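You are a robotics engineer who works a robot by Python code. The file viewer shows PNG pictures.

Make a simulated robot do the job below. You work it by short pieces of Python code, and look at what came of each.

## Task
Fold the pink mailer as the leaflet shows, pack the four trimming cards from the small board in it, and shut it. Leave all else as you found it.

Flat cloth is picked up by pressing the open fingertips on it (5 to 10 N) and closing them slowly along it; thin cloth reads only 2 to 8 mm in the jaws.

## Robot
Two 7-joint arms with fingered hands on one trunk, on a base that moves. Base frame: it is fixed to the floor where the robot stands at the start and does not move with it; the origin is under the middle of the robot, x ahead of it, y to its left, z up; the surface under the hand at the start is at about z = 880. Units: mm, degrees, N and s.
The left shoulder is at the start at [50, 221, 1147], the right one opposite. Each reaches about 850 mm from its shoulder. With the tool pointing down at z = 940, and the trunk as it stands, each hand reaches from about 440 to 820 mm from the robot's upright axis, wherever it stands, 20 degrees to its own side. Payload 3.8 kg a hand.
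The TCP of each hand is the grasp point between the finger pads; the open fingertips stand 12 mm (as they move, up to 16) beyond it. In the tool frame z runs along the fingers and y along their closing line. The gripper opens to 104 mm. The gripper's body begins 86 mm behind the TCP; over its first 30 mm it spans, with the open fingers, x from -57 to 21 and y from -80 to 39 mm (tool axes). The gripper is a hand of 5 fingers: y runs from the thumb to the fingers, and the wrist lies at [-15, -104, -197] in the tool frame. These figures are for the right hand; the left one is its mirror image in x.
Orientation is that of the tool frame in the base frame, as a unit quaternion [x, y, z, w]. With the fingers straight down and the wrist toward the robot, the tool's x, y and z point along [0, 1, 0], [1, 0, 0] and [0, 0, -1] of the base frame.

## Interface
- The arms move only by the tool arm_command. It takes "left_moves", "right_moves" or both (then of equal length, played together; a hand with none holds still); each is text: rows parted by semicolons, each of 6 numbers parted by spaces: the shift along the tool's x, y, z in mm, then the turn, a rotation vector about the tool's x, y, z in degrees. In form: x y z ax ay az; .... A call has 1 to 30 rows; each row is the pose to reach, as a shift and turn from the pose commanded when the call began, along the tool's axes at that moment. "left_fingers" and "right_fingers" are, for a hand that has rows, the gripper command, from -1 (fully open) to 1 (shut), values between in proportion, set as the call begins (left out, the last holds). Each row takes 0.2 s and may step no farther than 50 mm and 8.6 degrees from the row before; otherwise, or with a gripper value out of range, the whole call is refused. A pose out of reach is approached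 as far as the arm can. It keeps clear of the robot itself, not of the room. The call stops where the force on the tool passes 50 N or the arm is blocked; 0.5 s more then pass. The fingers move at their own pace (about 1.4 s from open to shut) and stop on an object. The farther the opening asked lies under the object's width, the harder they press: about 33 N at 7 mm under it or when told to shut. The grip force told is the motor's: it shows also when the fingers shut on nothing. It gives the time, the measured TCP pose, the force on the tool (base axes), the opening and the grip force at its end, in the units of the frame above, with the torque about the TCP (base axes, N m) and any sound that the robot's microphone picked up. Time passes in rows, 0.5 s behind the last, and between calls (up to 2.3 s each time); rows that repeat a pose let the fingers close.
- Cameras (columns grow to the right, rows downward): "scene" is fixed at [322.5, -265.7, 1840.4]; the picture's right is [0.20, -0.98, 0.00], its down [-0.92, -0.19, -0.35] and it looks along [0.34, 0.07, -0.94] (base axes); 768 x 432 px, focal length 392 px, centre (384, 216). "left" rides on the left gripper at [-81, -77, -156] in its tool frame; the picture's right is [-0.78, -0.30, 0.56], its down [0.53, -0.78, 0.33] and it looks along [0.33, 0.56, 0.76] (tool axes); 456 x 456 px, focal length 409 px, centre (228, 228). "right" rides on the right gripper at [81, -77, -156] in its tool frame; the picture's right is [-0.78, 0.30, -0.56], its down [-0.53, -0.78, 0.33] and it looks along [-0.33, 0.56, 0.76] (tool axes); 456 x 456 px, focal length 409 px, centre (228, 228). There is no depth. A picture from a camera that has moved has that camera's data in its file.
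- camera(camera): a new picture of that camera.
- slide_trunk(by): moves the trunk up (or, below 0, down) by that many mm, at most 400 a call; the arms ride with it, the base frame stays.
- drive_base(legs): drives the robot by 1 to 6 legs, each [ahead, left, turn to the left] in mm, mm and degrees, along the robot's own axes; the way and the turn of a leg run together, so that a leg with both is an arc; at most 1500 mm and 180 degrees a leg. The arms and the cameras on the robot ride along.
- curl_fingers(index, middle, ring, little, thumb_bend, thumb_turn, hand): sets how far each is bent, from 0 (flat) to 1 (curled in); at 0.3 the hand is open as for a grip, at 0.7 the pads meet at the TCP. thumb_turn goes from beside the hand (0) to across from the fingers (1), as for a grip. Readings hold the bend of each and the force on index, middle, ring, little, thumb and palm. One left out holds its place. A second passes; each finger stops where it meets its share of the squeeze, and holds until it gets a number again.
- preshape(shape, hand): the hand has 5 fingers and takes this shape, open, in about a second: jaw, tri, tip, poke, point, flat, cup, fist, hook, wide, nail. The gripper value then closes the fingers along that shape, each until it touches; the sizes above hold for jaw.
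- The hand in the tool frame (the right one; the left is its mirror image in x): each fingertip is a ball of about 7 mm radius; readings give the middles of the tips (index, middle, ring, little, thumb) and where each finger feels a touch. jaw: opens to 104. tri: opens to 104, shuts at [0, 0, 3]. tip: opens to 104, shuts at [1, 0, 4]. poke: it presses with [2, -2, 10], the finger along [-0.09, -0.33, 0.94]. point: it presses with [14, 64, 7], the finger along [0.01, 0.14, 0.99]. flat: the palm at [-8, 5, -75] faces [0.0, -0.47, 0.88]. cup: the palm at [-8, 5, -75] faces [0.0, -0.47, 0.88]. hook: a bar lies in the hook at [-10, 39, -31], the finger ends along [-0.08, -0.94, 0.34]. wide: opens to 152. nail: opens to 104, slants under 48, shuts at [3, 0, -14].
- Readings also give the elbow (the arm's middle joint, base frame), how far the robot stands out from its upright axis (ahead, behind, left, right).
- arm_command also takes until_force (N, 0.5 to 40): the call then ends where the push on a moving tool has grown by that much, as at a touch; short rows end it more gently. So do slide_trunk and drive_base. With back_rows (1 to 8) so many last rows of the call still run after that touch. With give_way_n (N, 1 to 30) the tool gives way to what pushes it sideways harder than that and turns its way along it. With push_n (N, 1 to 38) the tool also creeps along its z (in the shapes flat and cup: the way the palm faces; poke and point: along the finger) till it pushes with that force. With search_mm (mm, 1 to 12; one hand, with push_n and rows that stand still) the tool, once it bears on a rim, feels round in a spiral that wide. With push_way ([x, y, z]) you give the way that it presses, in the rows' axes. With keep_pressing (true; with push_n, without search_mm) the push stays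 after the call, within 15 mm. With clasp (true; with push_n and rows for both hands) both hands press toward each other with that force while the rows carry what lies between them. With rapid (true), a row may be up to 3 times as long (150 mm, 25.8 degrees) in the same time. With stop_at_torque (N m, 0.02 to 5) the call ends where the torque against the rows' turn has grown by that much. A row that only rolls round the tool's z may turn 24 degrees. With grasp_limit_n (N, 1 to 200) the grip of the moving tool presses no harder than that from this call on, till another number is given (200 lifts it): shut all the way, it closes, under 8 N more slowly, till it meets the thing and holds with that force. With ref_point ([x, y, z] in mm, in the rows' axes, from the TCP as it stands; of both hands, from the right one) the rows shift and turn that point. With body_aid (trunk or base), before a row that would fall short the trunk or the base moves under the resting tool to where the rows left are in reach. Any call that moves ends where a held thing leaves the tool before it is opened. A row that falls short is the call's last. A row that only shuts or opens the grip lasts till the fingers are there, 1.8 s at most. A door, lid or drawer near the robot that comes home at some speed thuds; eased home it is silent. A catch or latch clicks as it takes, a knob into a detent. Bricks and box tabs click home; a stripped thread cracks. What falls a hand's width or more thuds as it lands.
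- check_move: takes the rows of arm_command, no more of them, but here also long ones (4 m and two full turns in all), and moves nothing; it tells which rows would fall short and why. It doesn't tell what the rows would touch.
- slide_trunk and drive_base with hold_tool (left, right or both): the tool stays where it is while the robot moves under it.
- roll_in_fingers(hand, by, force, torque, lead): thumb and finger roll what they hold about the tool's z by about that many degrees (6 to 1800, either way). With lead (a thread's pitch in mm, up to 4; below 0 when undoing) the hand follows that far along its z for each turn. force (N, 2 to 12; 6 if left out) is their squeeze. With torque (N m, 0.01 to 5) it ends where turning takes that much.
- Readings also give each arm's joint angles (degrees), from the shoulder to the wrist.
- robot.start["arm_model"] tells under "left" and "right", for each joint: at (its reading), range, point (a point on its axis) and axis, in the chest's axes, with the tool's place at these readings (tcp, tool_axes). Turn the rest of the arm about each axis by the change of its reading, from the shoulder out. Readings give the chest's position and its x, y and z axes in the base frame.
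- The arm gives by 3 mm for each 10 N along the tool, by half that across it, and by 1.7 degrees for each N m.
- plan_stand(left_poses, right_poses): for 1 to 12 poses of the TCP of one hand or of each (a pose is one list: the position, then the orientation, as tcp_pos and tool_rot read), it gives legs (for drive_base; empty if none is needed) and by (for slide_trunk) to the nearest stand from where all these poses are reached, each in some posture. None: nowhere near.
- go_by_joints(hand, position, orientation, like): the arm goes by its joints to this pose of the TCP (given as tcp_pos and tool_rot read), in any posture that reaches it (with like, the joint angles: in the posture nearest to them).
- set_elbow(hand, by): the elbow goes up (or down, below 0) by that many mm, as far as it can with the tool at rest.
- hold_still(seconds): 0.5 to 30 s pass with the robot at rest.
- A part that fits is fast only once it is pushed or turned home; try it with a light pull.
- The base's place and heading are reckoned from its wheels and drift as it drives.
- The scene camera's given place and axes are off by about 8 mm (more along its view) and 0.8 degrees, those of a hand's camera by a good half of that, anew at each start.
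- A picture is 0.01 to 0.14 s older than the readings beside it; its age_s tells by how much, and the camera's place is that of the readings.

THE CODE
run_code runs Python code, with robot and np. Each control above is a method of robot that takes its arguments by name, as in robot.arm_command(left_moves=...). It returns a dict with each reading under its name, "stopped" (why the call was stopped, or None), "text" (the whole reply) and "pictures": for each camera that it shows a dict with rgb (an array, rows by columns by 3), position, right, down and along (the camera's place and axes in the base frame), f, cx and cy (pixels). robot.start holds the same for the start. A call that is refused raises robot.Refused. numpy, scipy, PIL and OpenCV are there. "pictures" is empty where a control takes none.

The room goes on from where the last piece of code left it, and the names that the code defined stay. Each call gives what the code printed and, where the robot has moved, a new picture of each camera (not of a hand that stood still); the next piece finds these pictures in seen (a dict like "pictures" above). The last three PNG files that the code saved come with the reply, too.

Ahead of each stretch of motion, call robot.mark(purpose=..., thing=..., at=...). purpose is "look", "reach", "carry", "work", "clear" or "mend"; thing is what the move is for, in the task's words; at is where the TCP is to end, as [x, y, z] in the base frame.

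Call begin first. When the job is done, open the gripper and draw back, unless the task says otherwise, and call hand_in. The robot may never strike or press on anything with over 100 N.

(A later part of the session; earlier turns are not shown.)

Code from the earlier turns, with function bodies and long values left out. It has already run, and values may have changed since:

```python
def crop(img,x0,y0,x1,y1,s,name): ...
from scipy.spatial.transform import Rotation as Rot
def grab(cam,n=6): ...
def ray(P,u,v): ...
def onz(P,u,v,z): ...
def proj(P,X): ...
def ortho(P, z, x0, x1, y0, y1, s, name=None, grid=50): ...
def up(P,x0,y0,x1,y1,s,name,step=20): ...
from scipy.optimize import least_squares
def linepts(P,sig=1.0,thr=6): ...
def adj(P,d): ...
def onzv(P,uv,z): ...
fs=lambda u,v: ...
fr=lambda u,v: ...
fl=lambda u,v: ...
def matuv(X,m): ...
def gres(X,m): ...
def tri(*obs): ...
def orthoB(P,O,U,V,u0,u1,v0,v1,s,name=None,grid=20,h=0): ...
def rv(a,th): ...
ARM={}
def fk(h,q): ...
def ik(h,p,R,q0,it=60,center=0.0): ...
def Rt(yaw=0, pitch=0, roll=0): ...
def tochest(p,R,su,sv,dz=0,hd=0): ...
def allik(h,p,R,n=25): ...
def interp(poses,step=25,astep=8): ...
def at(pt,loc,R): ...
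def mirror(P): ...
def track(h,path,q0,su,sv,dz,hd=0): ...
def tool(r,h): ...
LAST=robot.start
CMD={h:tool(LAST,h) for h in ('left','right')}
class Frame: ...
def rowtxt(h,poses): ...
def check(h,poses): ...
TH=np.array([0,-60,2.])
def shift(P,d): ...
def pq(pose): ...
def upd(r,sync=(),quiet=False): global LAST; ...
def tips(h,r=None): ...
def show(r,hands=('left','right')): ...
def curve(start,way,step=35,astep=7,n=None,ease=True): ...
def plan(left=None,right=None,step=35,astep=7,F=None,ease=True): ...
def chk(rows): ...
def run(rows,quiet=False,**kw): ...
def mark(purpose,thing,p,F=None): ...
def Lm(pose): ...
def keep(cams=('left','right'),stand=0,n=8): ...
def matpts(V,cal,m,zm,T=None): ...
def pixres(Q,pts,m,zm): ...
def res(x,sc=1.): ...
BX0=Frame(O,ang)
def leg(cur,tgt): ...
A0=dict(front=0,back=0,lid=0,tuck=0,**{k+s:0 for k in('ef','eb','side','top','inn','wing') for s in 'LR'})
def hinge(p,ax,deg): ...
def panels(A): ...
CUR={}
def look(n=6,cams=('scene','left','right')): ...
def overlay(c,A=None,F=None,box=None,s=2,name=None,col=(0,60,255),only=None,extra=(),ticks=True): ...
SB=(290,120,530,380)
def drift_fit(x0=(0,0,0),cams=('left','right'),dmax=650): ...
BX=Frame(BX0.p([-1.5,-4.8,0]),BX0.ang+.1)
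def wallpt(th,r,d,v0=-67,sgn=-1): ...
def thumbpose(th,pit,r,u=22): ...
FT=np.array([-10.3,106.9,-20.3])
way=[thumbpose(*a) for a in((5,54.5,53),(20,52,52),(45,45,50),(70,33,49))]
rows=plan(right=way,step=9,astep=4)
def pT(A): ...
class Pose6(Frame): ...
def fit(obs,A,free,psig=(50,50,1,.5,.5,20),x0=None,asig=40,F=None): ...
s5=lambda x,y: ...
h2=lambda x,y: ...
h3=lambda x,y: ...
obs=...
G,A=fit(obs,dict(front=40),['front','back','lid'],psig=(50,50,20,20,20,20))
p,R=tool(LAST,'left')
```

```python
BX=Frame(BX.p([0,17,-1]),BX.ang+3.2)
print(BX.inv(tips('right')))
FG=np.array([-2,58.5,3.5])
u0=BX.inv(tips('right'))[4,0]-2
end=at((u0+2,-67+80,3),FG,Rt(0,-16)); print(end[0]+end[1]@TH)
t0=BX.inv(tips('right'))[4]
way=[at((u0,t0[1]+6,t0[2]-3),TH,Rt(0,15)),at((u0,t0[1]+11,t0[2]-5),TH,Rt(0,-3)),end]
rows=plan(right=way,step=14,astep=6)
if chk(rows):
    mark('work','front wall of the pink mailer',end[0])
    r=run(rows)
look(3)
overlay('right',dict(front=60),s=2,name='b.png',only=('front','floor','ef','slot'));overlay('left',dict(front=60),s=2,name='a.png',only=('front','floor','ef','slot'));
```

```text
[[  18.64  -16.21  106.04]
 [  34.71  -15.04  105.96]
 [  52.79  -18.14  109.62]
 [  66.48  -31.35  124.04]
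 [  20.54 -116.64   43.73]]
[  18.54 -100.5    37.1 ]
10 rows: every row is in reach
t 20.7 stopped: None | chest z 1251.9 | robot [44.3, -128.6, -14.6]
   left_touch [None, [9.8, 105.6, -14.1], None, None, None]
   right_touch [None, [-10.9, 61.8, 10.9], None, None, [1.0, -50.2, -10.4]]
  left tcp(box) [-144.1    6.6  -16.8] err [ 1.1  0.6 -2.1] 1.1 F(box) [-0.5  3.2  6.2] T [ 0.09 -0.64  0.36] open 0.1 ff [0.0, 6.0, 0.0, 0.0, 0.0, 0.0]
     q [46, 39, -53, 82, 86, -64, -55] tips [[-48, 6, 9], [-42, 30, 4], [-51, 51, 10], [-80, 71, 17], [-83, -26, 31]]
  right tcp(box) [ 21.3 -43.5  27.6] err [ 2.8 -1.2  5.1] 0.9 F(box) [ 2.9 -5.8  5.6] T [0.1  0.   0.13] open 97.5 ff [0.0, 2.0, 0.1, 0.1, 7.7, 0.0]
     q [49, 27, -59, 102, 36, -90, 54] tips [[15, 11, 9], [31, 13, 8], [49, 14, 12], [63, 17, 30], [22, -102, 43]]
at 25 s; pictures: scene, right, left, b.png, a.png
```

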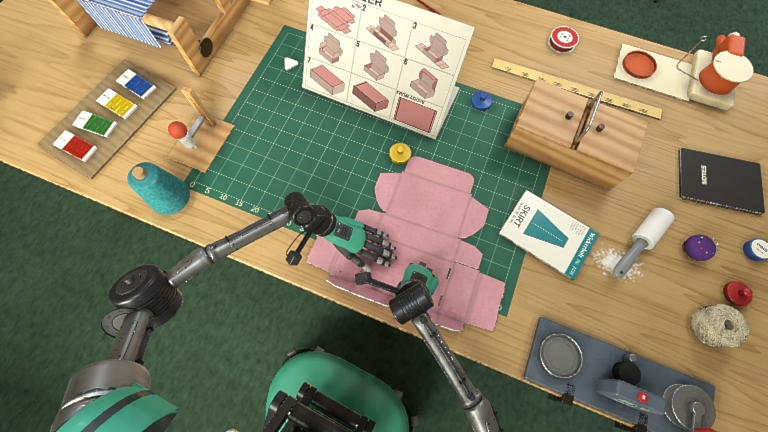

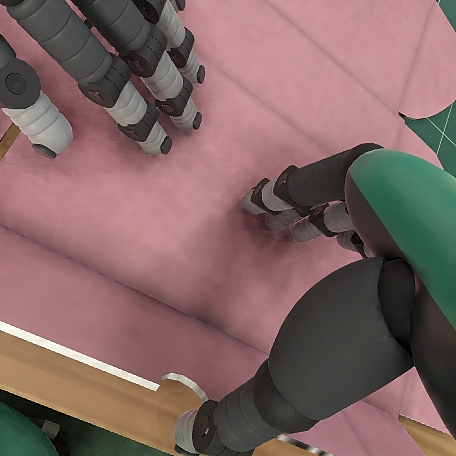

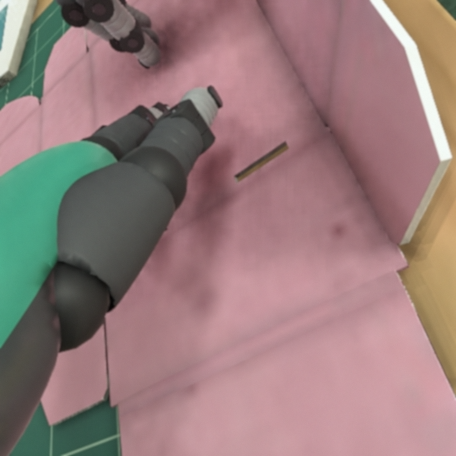

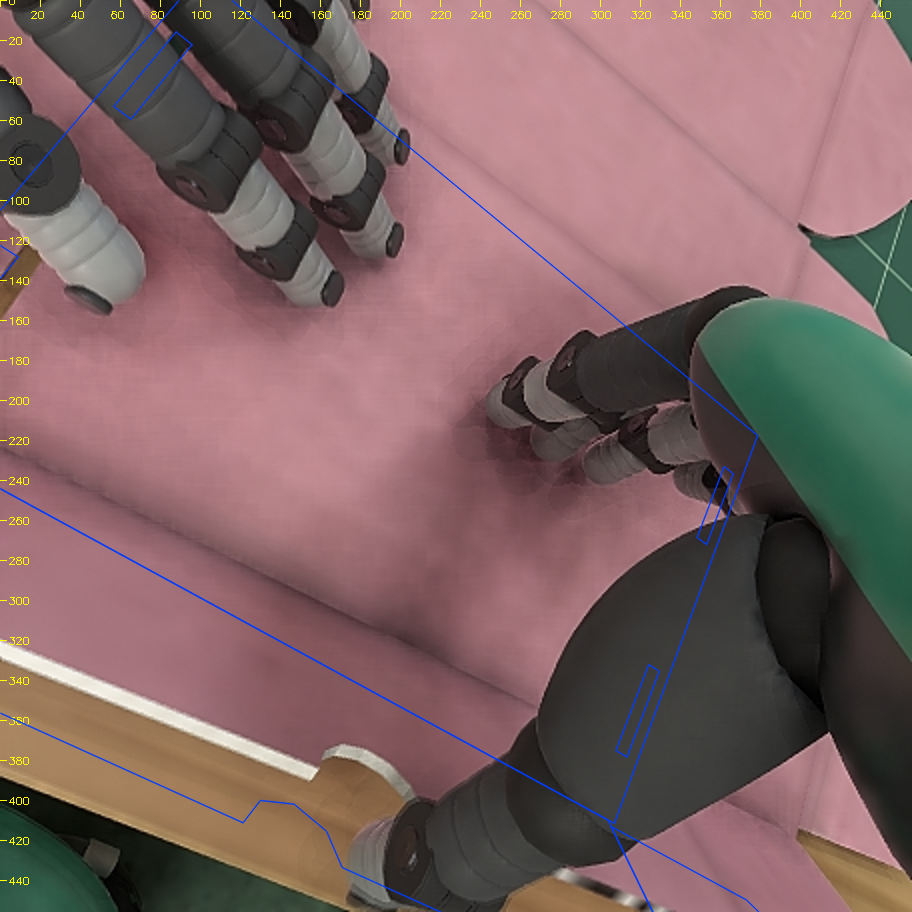

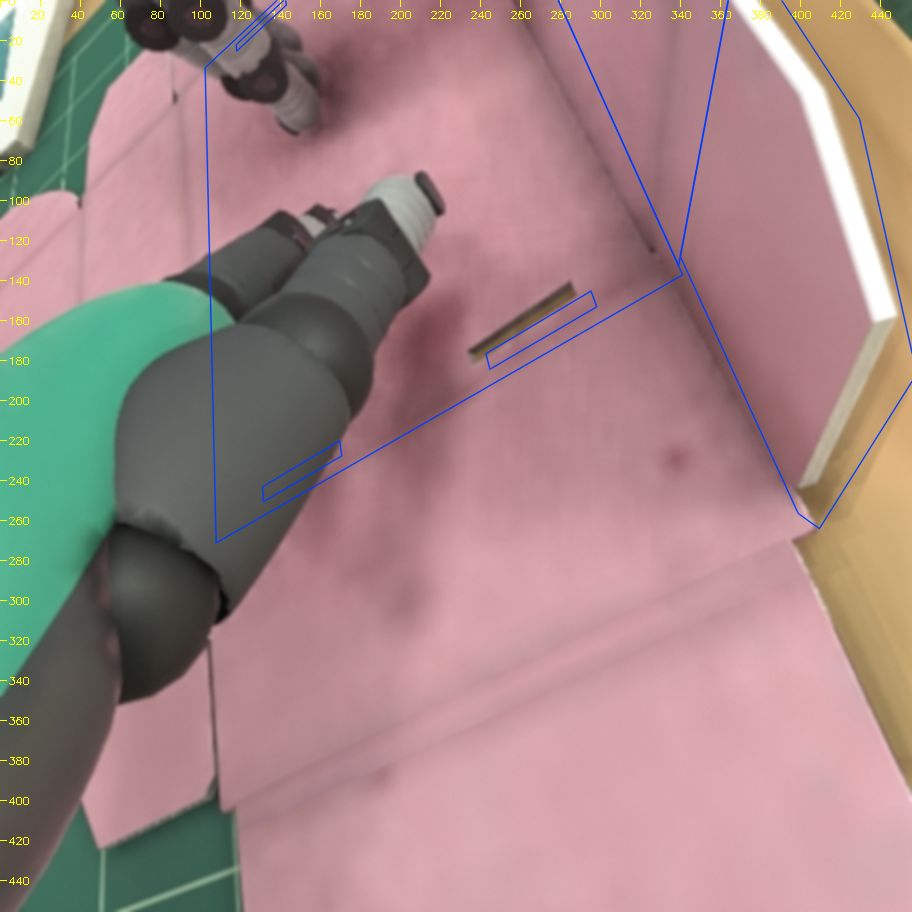

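```python
obs=[('left',h2(523,322),'floor',(-102,-35.5)),('left',h2(654,250),'floor',(-106,-68)),('left',h2(815,528),'sideL',(-172,-68.5)),('left',h2(222,811),'sideL',(-172,68.5)),('left',h2(873,320),'efL',(-168,-112)),('left',h2(800,92),'efL',(-143,-126.5)),('left',h2(100,848),'ebL',(-168,112)),('left',h2(175,97),'floor',(106,68)),
('right',h2(800,224),'lid',(97,132)),('right',h2(318,770),'front',(-10,-130)),('right',h2(3,645),'front',(-10,-130),(-100,-130)),('right',h2(3,452),'floor',(-10,-67),(-100,-67)),('right',h2(520,702),'floor',(-10,-67),(-100,-67))]
G,A=fit(obs,dict(front=60),['front','back'],psig=(50,50,3,3,3,20))
overlay('right',A,G,s=2,name='b.png');overlay('scene',A,G,box=SB,s=4,name='a.png');
p,R=tool(LAST,'right'); print('thumb touch',G.inv(p+R@np.array(LAST['right_touch'][4])),G.inv(p+R@np.array(LAST['right_touch'][1])),G.inv(tips('right')),LAST['right_fingertips'],LAST['right_bend'])
```

```text
pose [ 2.3 10.8  0.6  0.2 -0.5  3.8] {'front': '62.2±0.5', 'back': '0.3±1.2'} res [-1.3  1.4  1.   0.7 -0.8 -0.4  0.4 -0.8  0.1  1.8 -0.2 -0.7 -0.4  0.9 -1.6  1.3 -0.5 -0.2  2.2  1.5  0.1  2.8  2. ]
thumb touch [  12.49 -100.72   50.79] [29.12  0.44 -0.48] [[  12.51   -0.49    8.66]
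 [  28.52   -0.14    6.88]
 [  46.84    0.11   10.66]
 [  61.59    1.76   29.35]
 [  12.04 -113.28   42.4 ]] [[5.8, 57.6, 2.9], [-10.2, 59.2, 4.0], [-28.4, 59.3, -0.3], [-42.7, 56.5, -19.2], [0.6, -60.0, 1.1]] [0.3, 0.3, 0.3, 0.3, 0.34, 0.97]
at 25 s; pictures: b.png, a.png
```

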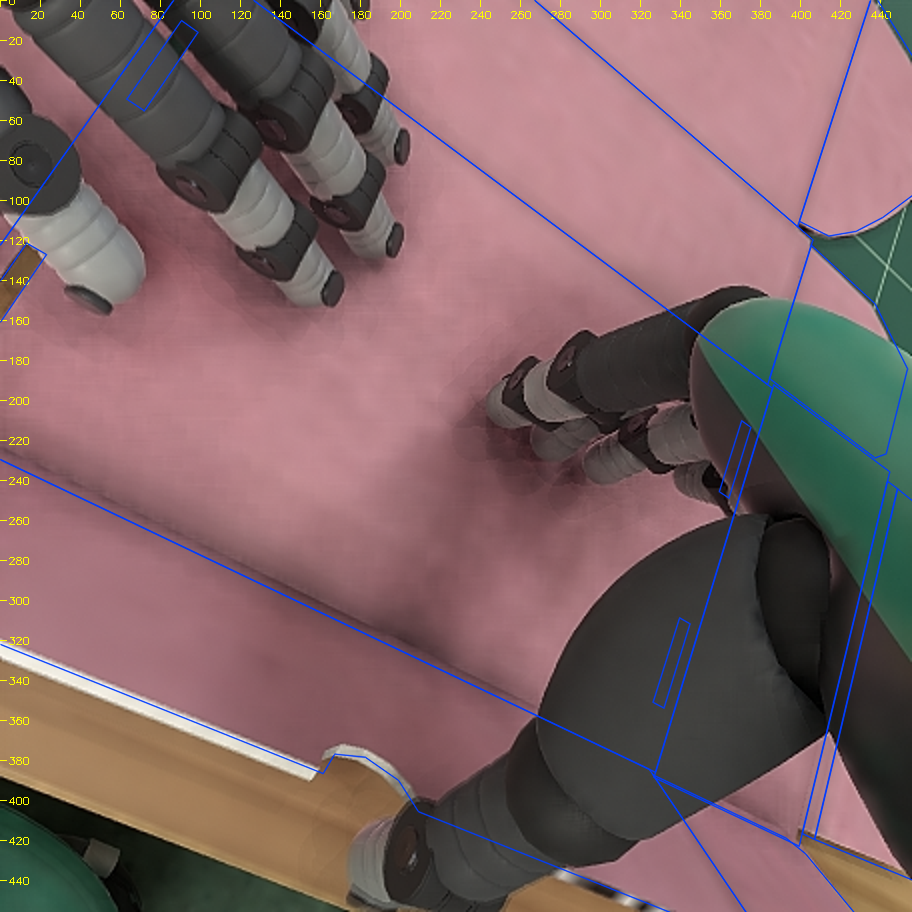

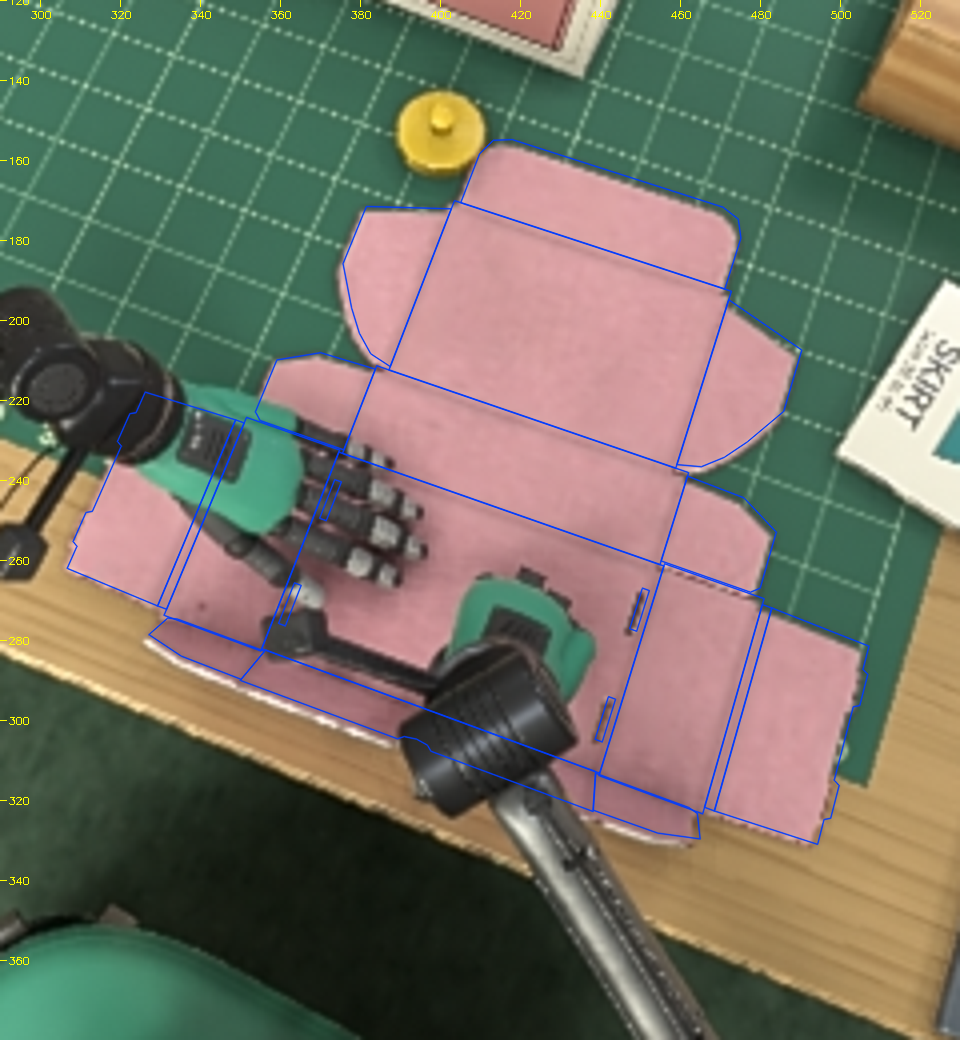

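```python
BX=Frame(G.O*[1,1,0]+[0,0,883.6],G.ang-.2)
def down(h): return [float(x) for x in CMD[h][1].T@np.array([0,0,-1.])]
CMD['right']=(CMD['right'][0],CMD['right'][1])
r=run({'right':[CMD['right']]*5},push_n=18,push_way=down('right'))
r=upd(robot.curl_fingers(thumb_bend=0.68,hand='right'))
print(r['right_fingertips'],r['right_bend'])
look(3)
overlay('left',dict(front=110),s=2,name='a.png',only=('front','floor','ef','slot'));overlay('right',dict(front=110),s=2,name='b.png',only=('front','floor','ef','slot'));
```

```text
t 28.2 stopped: None | chest z 1252.2 | robot [44.3, -128.6, -14.6]
   left_mean force [3.21, 0.7, 7.36]
   left_touch [None, [11.4, 105.5, -14.2], None, None, None]
   right_mean force [-6.35, -1.02, 14.87]
   right_touch [None, [-10.9, 62.6, 10.6], None, None, [0.3, -53.1, -13.0]]
  left tcp(box) [-146.5    5.2  -17.9] err [ 1.   0.6 -3. ] 1.5 F(box) [-0.3  3.3  7.4] T [ 0.08 -0.81  0.34] open 0.1 ff [0.1, 7.2, 0.0, 0.0, 0.0, 0.0]
     q [46, 39, -53, 82, 86, -63, -55] tips [[-51, -1, 8], [-43, 24, 5], [-51, 44, 9], [-80, 64, 15], [-88, -31, 30]]
  right tcp(box) [ 14.6 -52.3  24.9] err [0. 0. 0.] 0.0 F(box) [ 1.5 -6.5 16.3] T [ 0.56 -0.11  0.06] open 93.6 ff [0.1, 11.5, 0.0, 0.0, 7.5, 0.1]
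     q [48, 27, -60, 102, 35, -89, 55] tips [[12, 3, 8], [28, 4, 7], [46, 3, 10], [61, 5, 29], [11, -110, 39]]
t 29.5 stopped: None | chest z 1252.2 | robot [44.3, -128.6, -14.6]
   left_mean force [3.05, 1.48, 7.4]
   left_touch [None, [10.3, 107.6, -16.1], None, None, None]
   right_mean force [-7.37, -1.01, 16.89]
   right_touch [None, [-9.6, 62.1, 11.5], None, None, [11.7, -44.1, -7.7]]
  left tcp(box) [-145.9    4.9  -19.8] err [ 1.7  0.3 -4.9] 1.5 F(box) [-1.7  2.7  8.3] T [ 0.06 -0.78  0.28] open 0.1 ff [0.1, 7.3, 0.0, 0.0, 0.0, 0.0]
     q [46, 39, -53, 82, 86, -63, -56] tips [[-50, -1, 6], [-40, 24, 3], [-51, 44, 7], [-77, 64, 16], [-87, -31, 28]]
  right tcp(box) [ 14.4 -53.8  25.4] err [-0.2 -1.5  0.5] 0.1 F(box) [ 1.8 -7.  16.6] T [ 0.6  -0.18 -0.04] open 92.5 ff [0.1, 12.0, 0.0, 0.0, 8.6, 0.0]
     q [48, 27, -60, 102, 34, -90, 55] tips [[12, 1, 8], [30, 2, 6], [46, 2, 11], [61, 3, 30], [-3, -101, 35]]
[[5.8, 57.6, 2.9], [-12.2, 59.1, 4.2], [-28.4, 59.3, -0.3], [-42.7, 56.5, -19.2], [14.4, -48.7, 2.5]] [0.3, 0.3, 0.3, 0.3, 0.46, 0.92]
at 30 s; pictures: scene, a.png, b.png
```

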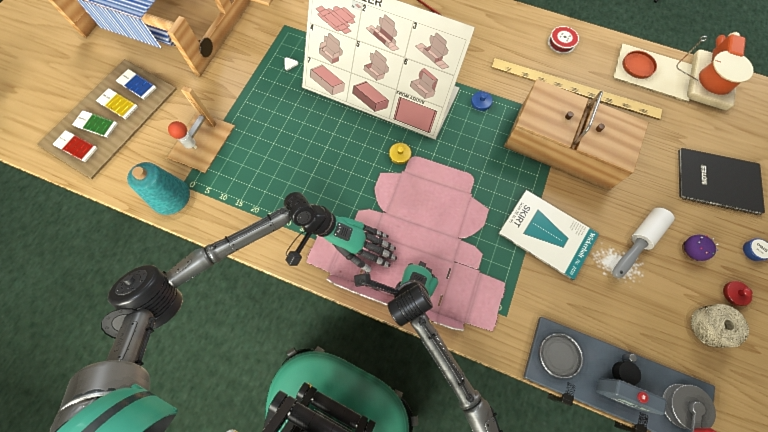

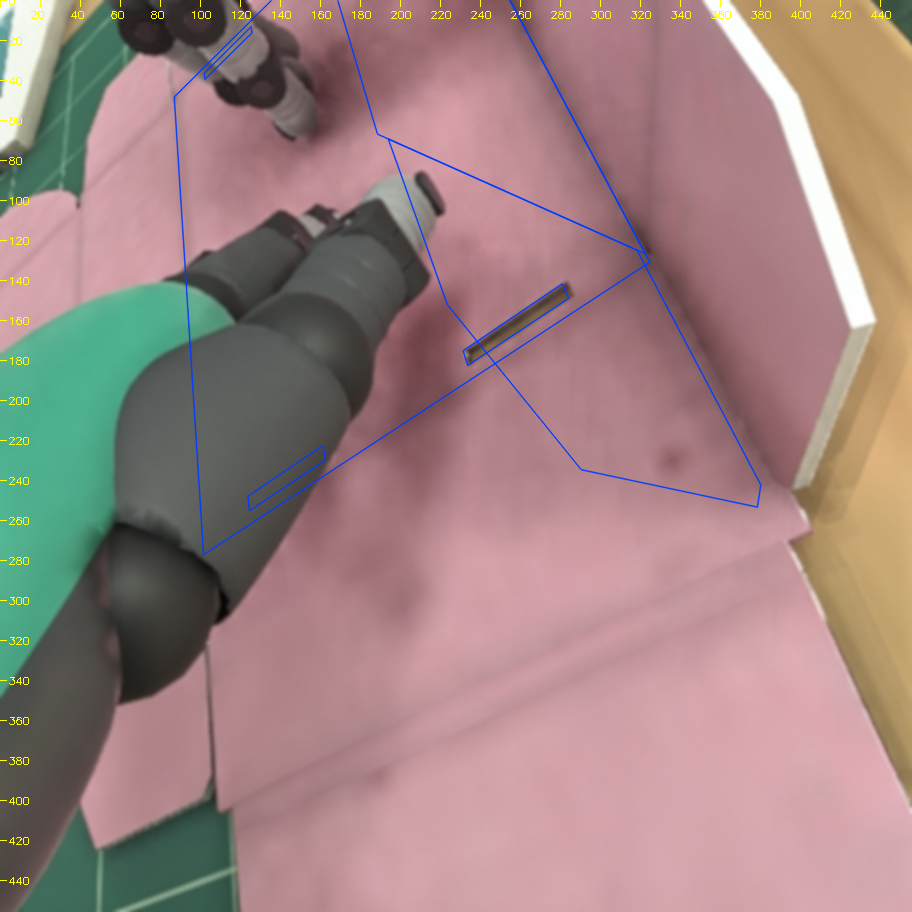

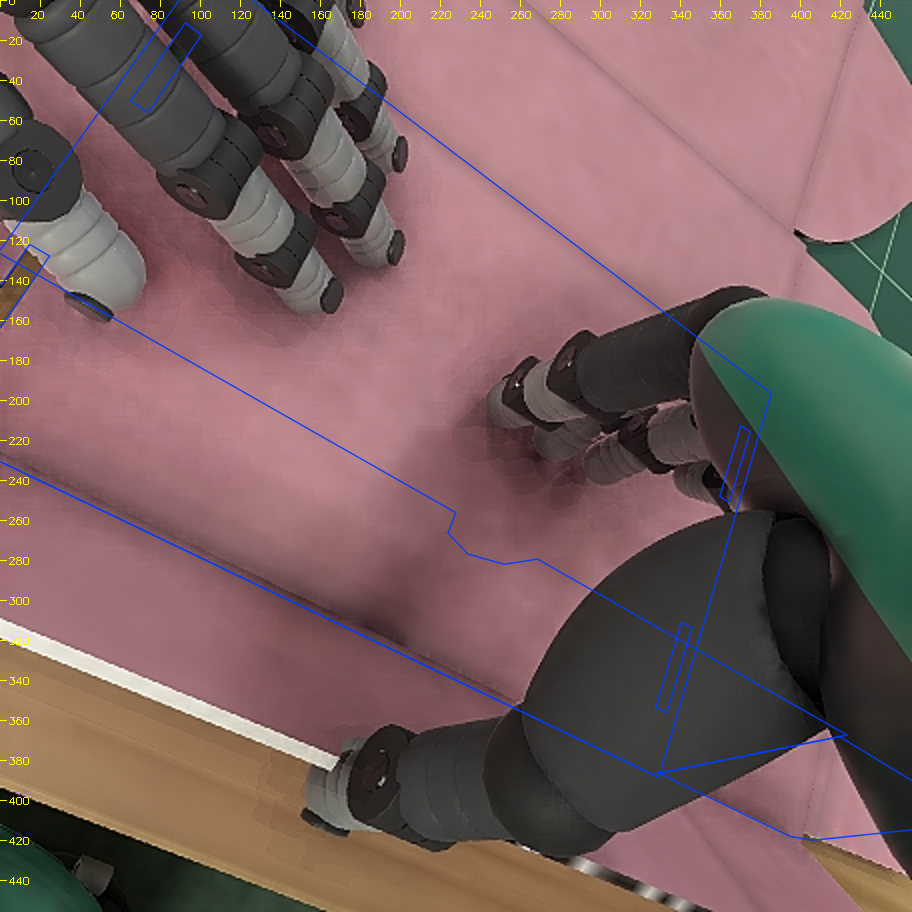

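```python
def pivot(h,pt,ax,deg,base=None):
    p,R=BX.invp(base or CMD[h]); Q=rv(np.array(ax,float),np.radians(deg)); pt=np.array(pt,float)
    return (pt+Q@(p-pt),Q@R)
# commanded pose sits below the measured one by the press; keep it as it is
f=BX.inv(tips('right'))[1]
CMD['right']=tool(LAST,'right')
end=pivot('right',f,(1,0,0),-9)
print(end[0]+end[1]@np.array(LAST['right_fingertips'][4]),BX.inv(tips('right'))[4])
rows=plan(right=[end],step=4,astep=1.2)
if chk(rows):
    r=run(rows); print(r['right_fingertips'],r['right_bend'])
```

```text
[ -2.68 -94.94  50.88] [  -2.68 -100.7    35.24]
9 rows: every row is in reach
t 31.7 stopped: None | chest z 1252.2 | robot [44.3, -128.6, -14.6]
   left_touch [None, [10.0, 106.2, -15.4], None, None, None]
   right_touch [None, [-7.8, 59.7, 10.7], None, None, [14.2, -29.0, -5.9]]
  left tcp(box) [-145.4    5.3  -19.4] err [ 2.1  0.8 -4.5] 1.5 F(box) [-1.3  1.9  7.4] T [ 0.08 -0.83  0.29] open 0.1 ff [0.1, 7.8, 0.1, 0.0, 0.1, 0.0]
     q [46, 39, -53, 82, 86, -63, -56] tips [[-50, -1, 7], [-42, 22, 4], [-50, 44, 8], [-76, 64, 15], [-87, -31, 28]]
  right tcp(box) [ 14.4 -48.5  32.1] err [-0.   1.7 -1.7] 1.1 F(box) [ 0.5 -3.2 14.3] T [ 0.91 -0.25 -0.06] open 75.1 ff [0.0, 16.0, 0.0, 0.1, 4.0, 0.0]
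     q [52, 23, -58, 94, 41, -94, 51] tips [[12, 4, 7], [28, 3, 7], [46, 5, 10], [60, 9, 29], [-2, -78, 42]]
[[5.8, 57.6, 2.9], [-10.9, 58.0, 3.3], [-28.4, 59.3, -0.3], [-42.7, 56.5, -19.2], [14.3, -31.7, 2.2]] [0.3, 0.31, 0.3, 0.3, 0.5, 0.92]
at 32 s; pictures: scene, right
```

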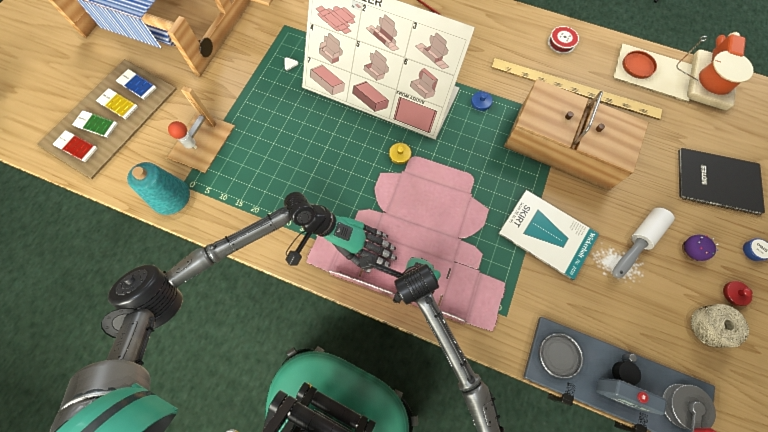

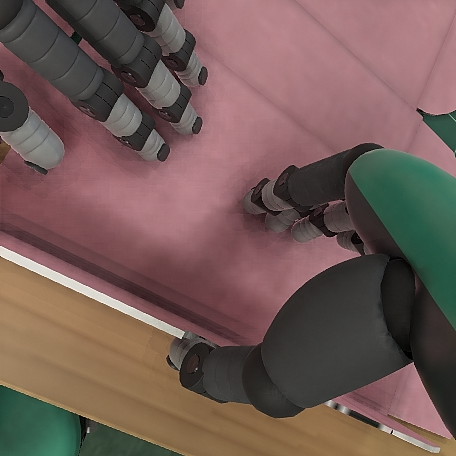

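```python
r=upd(robot.curl_fingers(thumb_bend=0.72,hand='right'))
print(r['right_fingertips'],r['right_bend'])
look(3)
overlay('left',dict(front=115),s=2,name='a.png',only=('front','floor','ef','slot'));overlay('right',dict(front=115),s=2,name='b.png',only=('front','floor','ef','slot'));
```

```text
t 32.8 stopped: None | chest z 1252.2 | robot [44.3, -128.6, -14.6]
   left_mean force [2.55, 0.55, 7.76]
   left_touch [None, [11.2, 106.3, -14.3], None, None, None]
   right_mean force [-4.02, -0.79, 16.14]
   right_touch [None, [-8.4, 61.0, 11.4], None, None, [12.1, -18.2, -1.3]]
  left tcp(box) [-145.7    3.5  -18.4] err [ 1.9 -1.1 -3.5] 1.5 F(box) [-0.6  3.   7.5] T [ 0.09 -0.83  0.25] open 0.1 ff [0.0, 8.0, 0.0, 0.1, 0.0, 0.1]
     q [46, 39, -53, 82, 86, -63, -56] tips [[-50, -3, 8], [-41, 21, 4], [-50, 42, 9], [-77, 63, 17], [-87, -33, 29]]
  right tcp(box) [ 13.6 -48.   32.7] err [-0.8  2.2 -1.1] 0.5 F(box) [ 2.2 -4.1 16.2] T [ 0.68 -0.18 -0.03] open 66.0 ff [0.0, 14.0, 0.1, 0.0, 3.7, 0.0]
     q [52, 23, -58, 94, 42, -95, 51] tips [[11, 4, 7], [28, 3, 7], [45, 5, 10], [60, 9, 28], [0, -69, 37]]
[[5.8, 57.6, 2.9], [-10.9, 58.0, 3.3], [-28.4, 59.3, -0.3], [-42.7, 56.5, -19.2], [12.5, -21.8, 4.2]] [0.3, 0.31, 0.3, 0.3, 0.37, 0.93]
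at 33 s; pictures: scene, right, a.png, b.png
```

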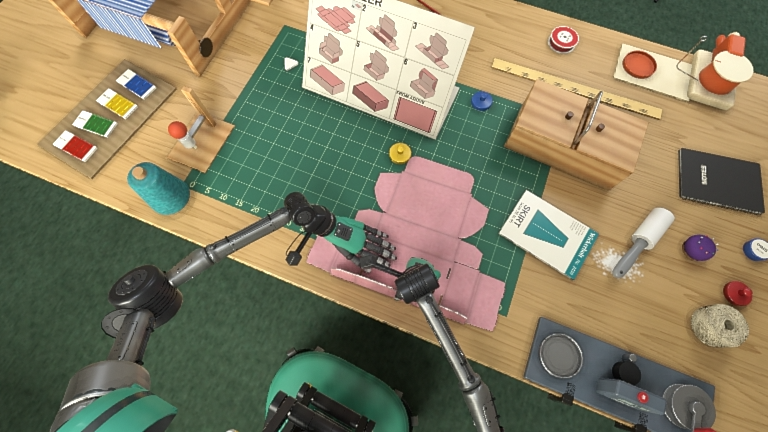

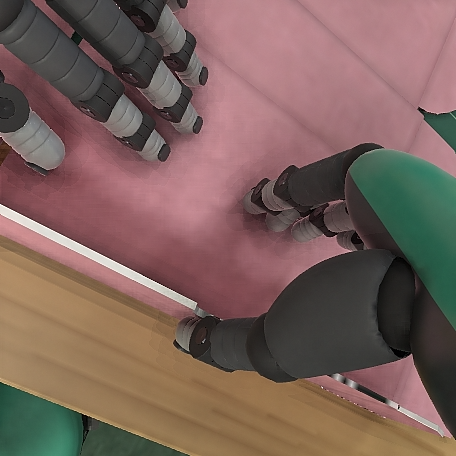

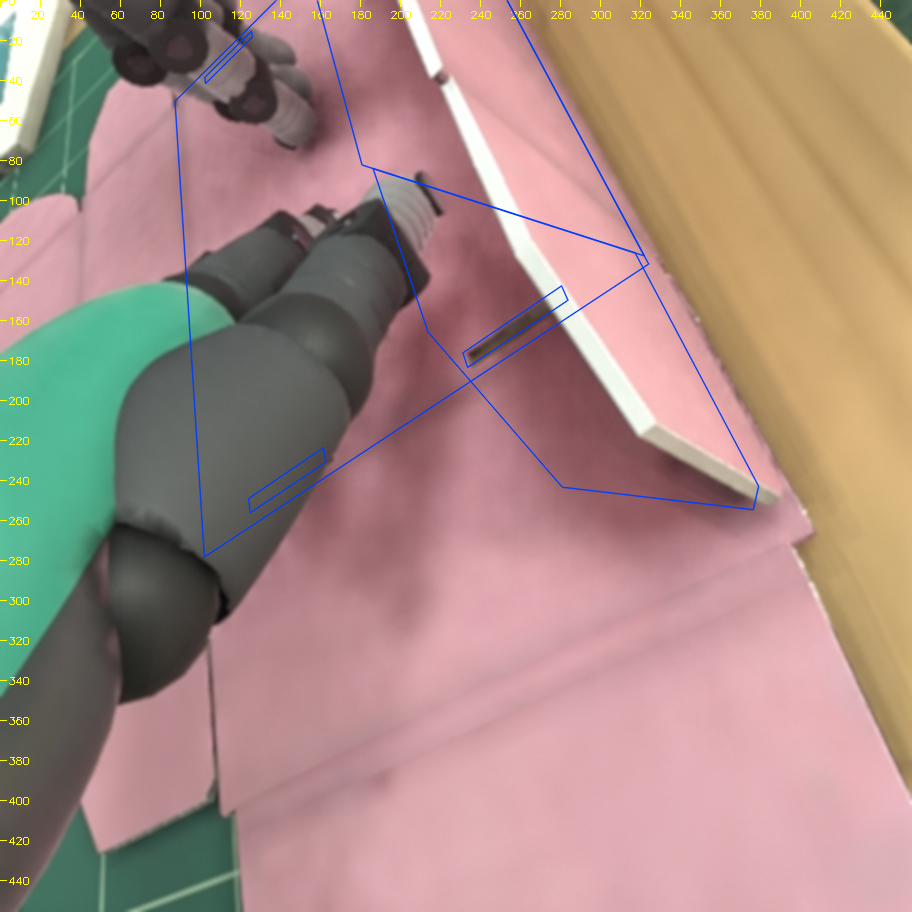

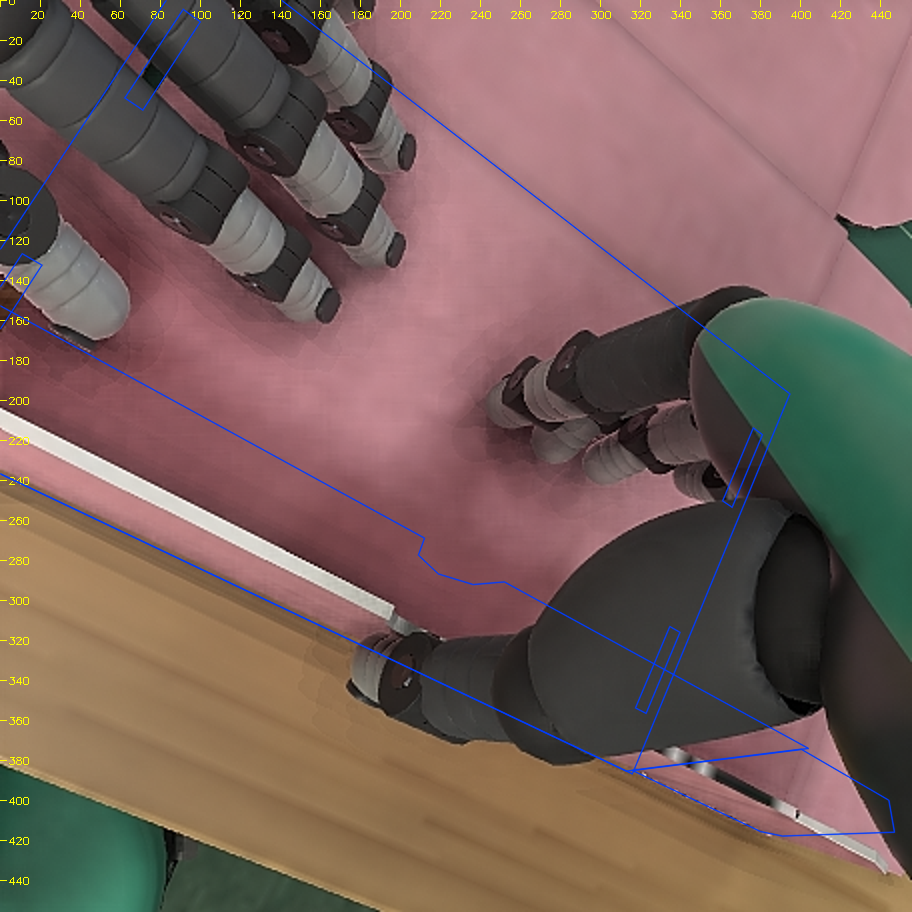

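```python
r=upd(robot.curl_fingers(thumb_bend=0.92,hand='right'))
print(r['right_fingertips'],r['right_bend'])
look(3)
overlay('left',dict(front=115),s=2,name='a.png',only=('front','floor','ef','slot'));
```

```text
t 33.8 stopped: None | chest z 1252.7 | robot [44.3, -128.6, -14.6]
   left_mean force [2.38, 0.67, 7.94]
   left_touch [None, [10.5, 105.9, -16.2], None, None, None]
   right_mean force [-2.93, -0.72, 15.48]
   right_touch [None, [-8.0, 59.1, 12.0], None, None, [11.2, -28.7, -6.5]]
  left tcp(box) [-145.6    3.7  -18.5] err [ 1.9 -0.8 -3.6] 1.5 F(box) [-1.1  2.7  7.5] T [ 0.09 -0.89  0.25] open 0.1 ff [0.1, 8.1, 0.1, 0.0, 0.1, 0.0]
     q [46, 39, -53, 82, 86, -63, -56] tips [[-50, -3, 8], [-41, 21, 4], [-50, 42, 9], [-77, 63, 17], [-87, -33, 29]]
  right tcp(box) [ 15.9 -47.   32.3] err [ 1.5  3.2 -1.5] 0.5 F(box) [ 1.4 -2.1 15. ] T [ 0.9  -0.23  0.  ] open 76.5 ff [0.0, 15.6, 0.0, 0.0, 3.1, 0.1]
     q [52, 23, -58, 94, 42, -95, 51] tips [[13, 5, 7], [30, 3, 6], [48, 6, 10], [62, 10, 28], [2, -77, 43]]
[[5.8, 57.6, 2.9], [-10.7, 56.8, 4.1], [-28.4, 59.3, -0.3], [-42.7, 56.5, -19.2], [11.7, -33.0, 2.1]] [0.3, 0.32, 0.3, 0.3, 0.55, 0.93]
at 34 s; pictures: scene, right, a.png
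```

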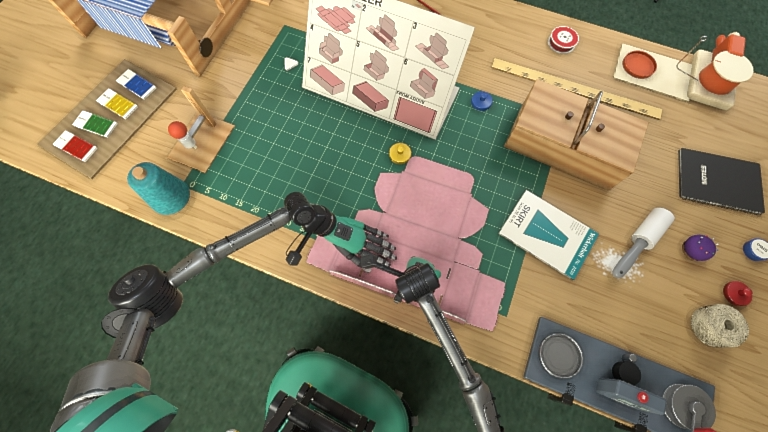

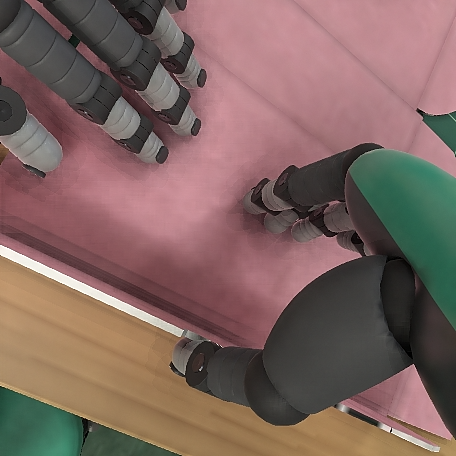

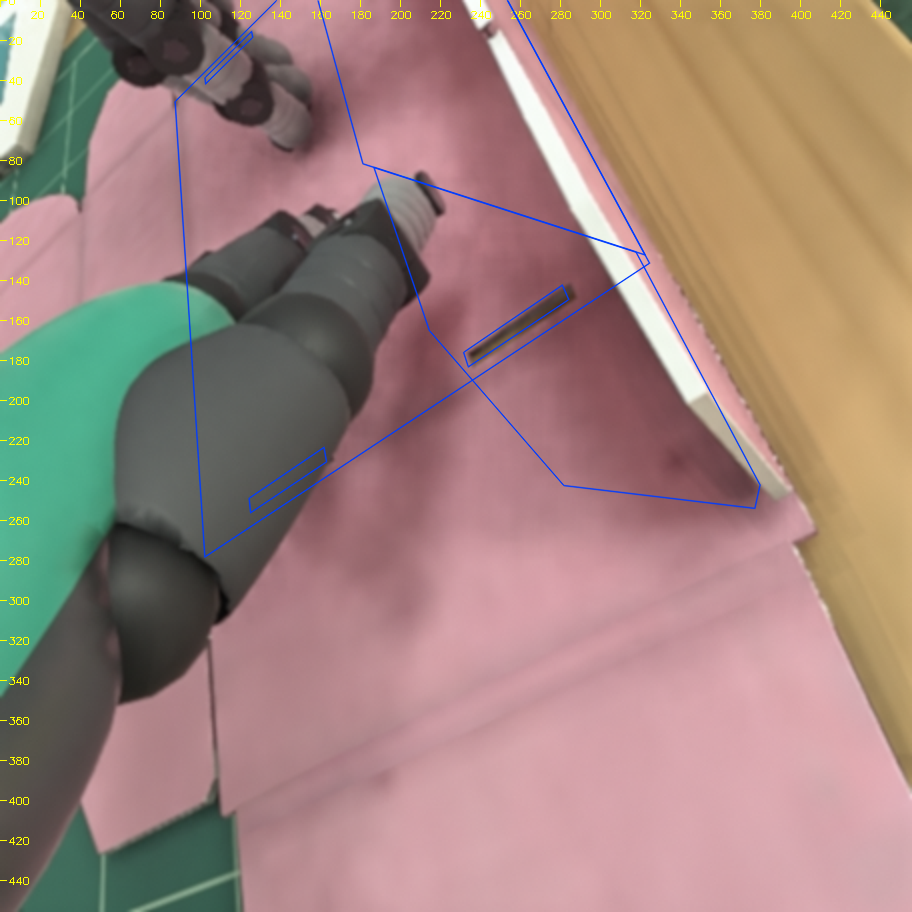

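```python
BN=Frame(BX0.p([-1.5-10,-4.8-15,-.8]),BX0.ang+.1)
CMD['left']=tool(LAST,'left')
t=BN.inv(tips('left'))[1]; print(t)
way=[Lm(at((-t[0]+12,t[1]+22,38),FT,Rt(80))),Lm(at((150,165,42),FT,Rt(78))),Lm(at((185,188,22),FT,Rt(76)))]
rows=plan(left=way,F=BN,step=30)
if chk(rows):
    mark('reach','lid of the pink mailer',way[-1][0],BN)
    run(rows)
    # close the jaw to 42 mm while the TCP follows the fingers, so the fingertips stay on the floor
    CMD['right']=tool(LAST,'right'); p,R=CMD['right']
    d=R[:,1]*30+BX.R@np.array([0,-6,-2.5])
    rows={'right':[(p+d*k,R) for k in(.2,.45,.7,.92,1,1)]}
    if chk(rows):
        mark('work','front wall of the pink mailer',BX.inv(p+d))
        r=run(rows,right_fingers=1-2*42/104); print(r['right_fingertips'],r['right_bend'])
        look(3)
        overlay('right',dict(front=135),s=2,name='b.png',only=('front','floor','ef','slot'));
```

```text
[-31.4   58.93   3.69]
9 rows: left hand would fall short: row 9 (row 9: the arm is stretched; short by 14.0 mm and 1.0 degrees; the last pose is in reach with the trunk moved by -150.0 mm; with body_aid the robot looks for a place from which the rows are in reach)
at 34 s; pictures: scene
```

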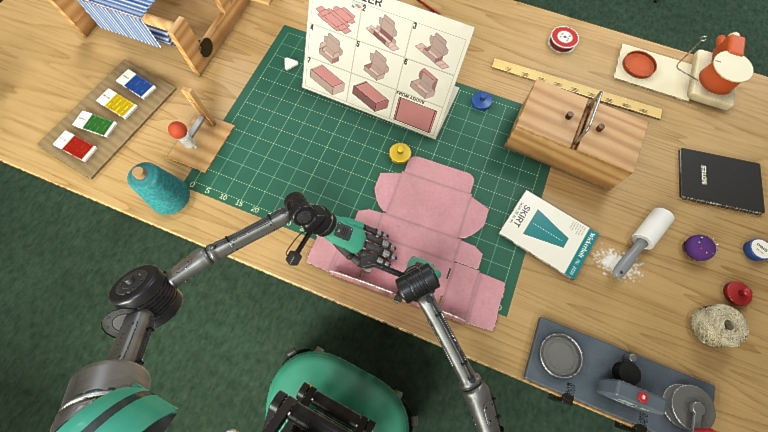

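```python
def chest():
    return np.array(LAST['chest position']),np.array(LAST['chest axes']).T
def sim(h,poses,F,q0=None,verbose=True,center=.2):
    cp,ch=chest(); q=np.array(LAST[h+'_joint angles'] if q0 is None else q0); out=[]
    prev=F.invp(CMD[h]) if q0 is None else poses[0]
    for a in poses:
        for b in interp([prev,a],40,12)[1:]:
            p,R=F.w(b); q,e,P=ik(h,ch.T@(p-cp),ch.T@R,q,25,center=center)
        prev=a; rg=ARM[h]['rg']
        if verbose: print('  e%.0f m%.0f'%(e,np.minimum(q-rg[:,0],rg[:,1]-q).min()),q.round().astype(int).tolist(),'reach',round(np.linalg.norm(P[5]-P[1])),'elbow',F.inv(ch@P[3]+cp).round())
    return q
for dv,yaw in((-35,70),(-30,65),(-45,75)):
    BN=Frame(BX0.p([-1.5-10,-4.8+dv,-.8]),BX0.ang+.1); print(dv,yaw)
    sim('left',[Lm(at((180,165,20),FT,Rt(yaw))),Lm(at((130,180,8),FT,Rt(yaw))),Lm(at((75,190,8),FT,Rt(yaw))),Lm(at((75,150,95),FT,Rt(yaw)))],BN)
```

```text
-35 70
  e0 m44 [53, 40, -46, 59, 91, -71, -69] reach 569 elbow [-402. -230.  231.]
  e0 m47 [54, 33, -48, 56, 88, -68, -66] reach 576 elbow [-373. -212.  224.]
  e0 m49 [56, 27, -50, 54, 84, -66, -61] reach 579 elbow [-345. -198.  222.]
  e0 m44 [56, 39, -50, 78, 86, -71, -46] reach 518 elbow [-400. -221.  241.]
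-30 65
  e0 m48 [50, 42, -46, 64, 90, -67, -61] reach 556 elbow [-411. -246.  227.]
  e0 m50 [52, 35, -48, 61, 85, -65, -58] reach 564 elbow [-382. -227.  219.]
  e0 m52 [54, 29, -50, 60, 81, -63, -53] reach 567 elbow [-355. -211.  216.]
  e0 m46 [55, 41, -49, 82, 83, -69, -38] reach 506 elbow [-405. -233.  238.]
-45 75
  e0 m41 [55, 38, -47, 55, 93, -74, -75] reach 578 elbow [-396. -212.  234.]
  e0 m43 [56, 32, -48, 52, 89, -72, -73] reach 584 elbow [-367. -195.  229.]
  e0 m46 [58, 26, -50, 50, 86, -69, -68] reach 586 elbow [-339. -181.  227.]
  e0 m41 [57, 39, -50, 76, 89, -74, -52] reach 526 elbow [-397. -207.  244.]
at 34 s; pictures: none, as the robot has not moved
```

```python
BN=Frame(BX0.p([-1.5-10,-4.8-32,-.8]),BX0.ang+.1)
CMD['left']=tool(LAST,'left')
t=BN.inv(tips('left'))[1]; print(t)
way=[Lm(at((-t[0]+14,t[1]+20,38),FT,Rt(79))),Lm(at((135,152,40),FT,Rt(73))),Lm(at((178,172,24),FT,Rt(70)))]
rows=plan(left=way,F=BN,step=30)
if chk(rows):
    mark('reach','lid of the pink mailer',way[-1][0],BN)
    run(rows)
    CMD['right']=tool(LAST,'right'); p,R=CMD['right']
    d=R[:,1]*30+BX.R@np.array([0,-6,-2.5])
    rows={'right':[(p+d*k,R) for k in(.2,.45,.7,.92,1,1)]}
    if chk(rows):
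        mark('work','front wall of the pink mailer',BX.inv(p+d))
        r=run(rows,right_fingers=1-2*42/104); print(r['right_fingertips'],r['right_bend'])
        look(3)
        overlay('right',dict(front=135),s=2,name='b.png',only=('front','floor','ef','slot'));
```

```text
[-31.37  75.93   3.69]
8 rows: every row is in reach
t 36.7 stopped: None | chest z 1252.7 | robot [44.3, -128.6, -14.6]
   right_touch [None, [-8.0, 58.8, 11.8], None, None, [11.3, -28.8, -7.3]]
  left tcp(box) [-276.3  102.1    1.6] err [ 0.5  2.6 -2.1] 2.0 F(box) [ 0.1 -0.2 -0.1] T [0.01 0.01 0.01] open 0.1 ff [0.1, 0.1, 0.0, 0.0, 0.1, 0.1]
     q [56, 37, -47, 54, 89, -72, -69] tips [[-180, 111, 22], [-174, 136, 17], [-187, 155, 23], [-217, 173, 32], [-210, 76, 46]]
  right tcp(box) [ 16.1 -46.5  32.3] err [ 1.7  3.7 -1.5] 0.7 F(box) [ 1.1 -2.2 14.4] T [ 0.89 -0.2   0.  ] open 76.1 ff [0.0, 15.8, 0.0, 0.0, 2.8, 0.1]
     q [52, 23, -58, 94, 42, -95, 51] tips [[13, 6, 7], [30, 4, 7], [48, 6, 10], [62, 10, 28], [2, -75, 43]]
6 rows: every row is in reach
t 38.3 stopped: None | chest z 1253.0 | robot [44.1, -128.6, -14.6]
   right_touch [[5.2, 7.5, -2.5], None, None, None, [0.9, 2.8, -0.5]]
  left tcp(box) [-276.   100.9    2.8] err [ 0.8  1.4 -0.9] 1.8 F(box) [ 0.2 -0.1  0.7] T [0.02 0.01 0.  ] open 0.1 ff [0.0, 0.0, 0.0, 0.0, 0.1, 0.0]
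     q [56, 37, -47, 54, 89, -72, -69] tips [[-179, 110, 24], [-174, 135, 19], [-186, 154, 24], [-216, 170, 34], [-210, 75, 47]]
  right tcp(box) [ 14.4 -30.4  17.8] err [-3.4 -5.5 -0.4] 1.6 F(box) [-0.9 -4.6 13.8] T [ 0.07  0.02 -0.02] open 27.4 ff [2.7, 0.0, 0.0, 0.0, 14.5, 0.0]
     q [53, 20, -58, 86, 42, -92, 47] tips [[10, -19, 14], [26, -18, 10], [42, -6, 6], [58, -1, 17], [11, -29, 23]]
[[5.3, 11.6, -0.6], [-11.0, 15.3, 1.1], [-26.4, 28.5, -0.4], [-42.1, 29.6, -12.1], [3.2, -0.7, -5.0]] [0.7, 0.66, 0.55, 0.55, 0.87, 1.0]
at 38 s; pictures: scene, right, left, b.png
```

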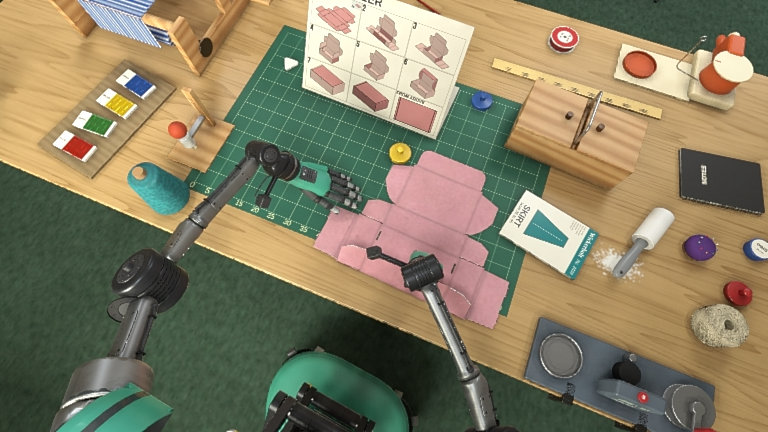

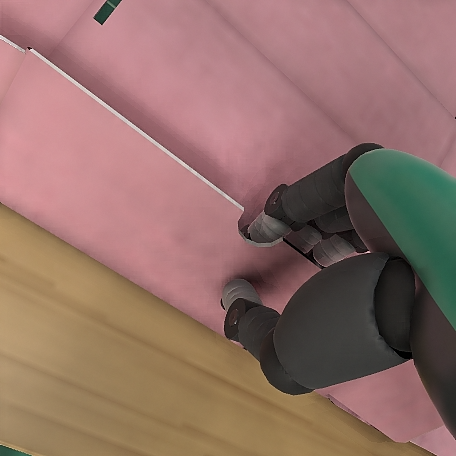

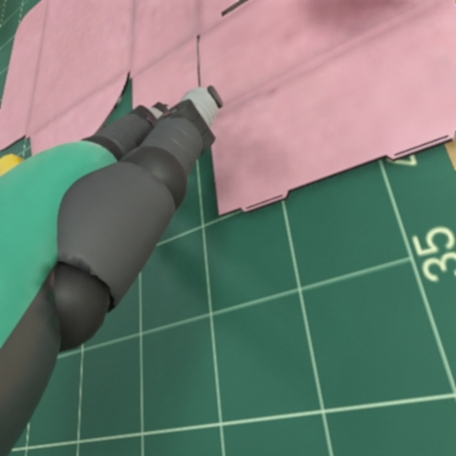

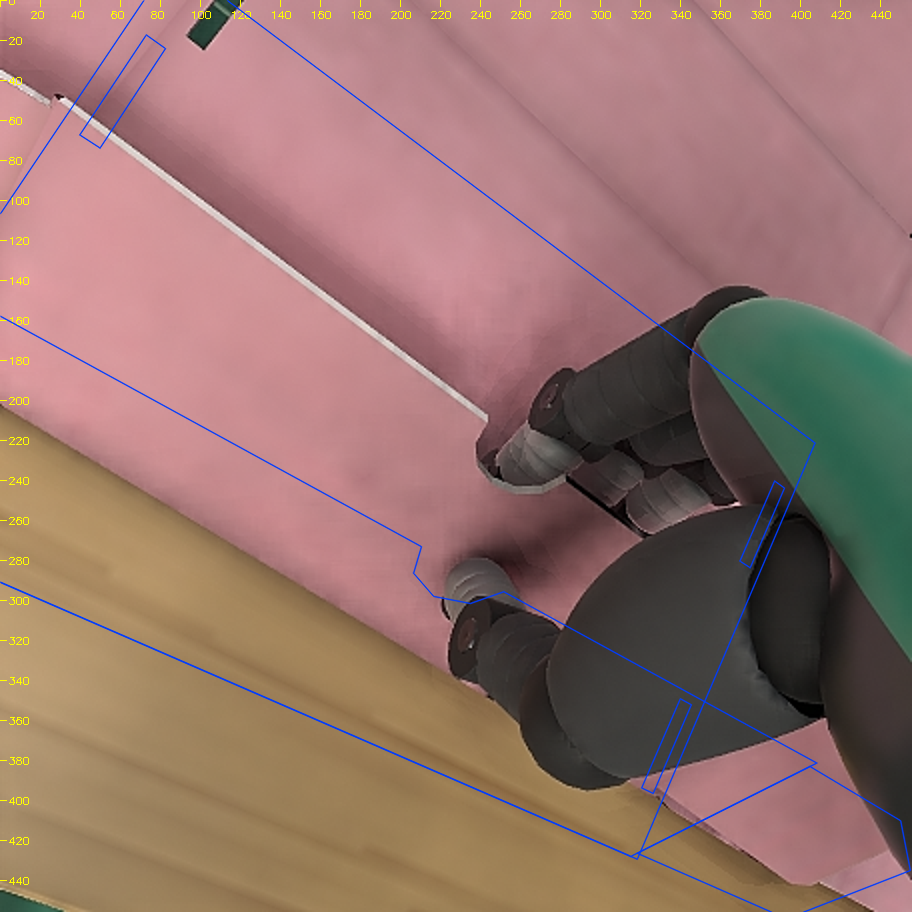

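```python
look(4)
overlay('scene',None,box=SB,s=5,name='c.png')
overlay('left',None,s=2,name='a.png');
```

```text
at 38 s; pictures: c.png, a.png
```

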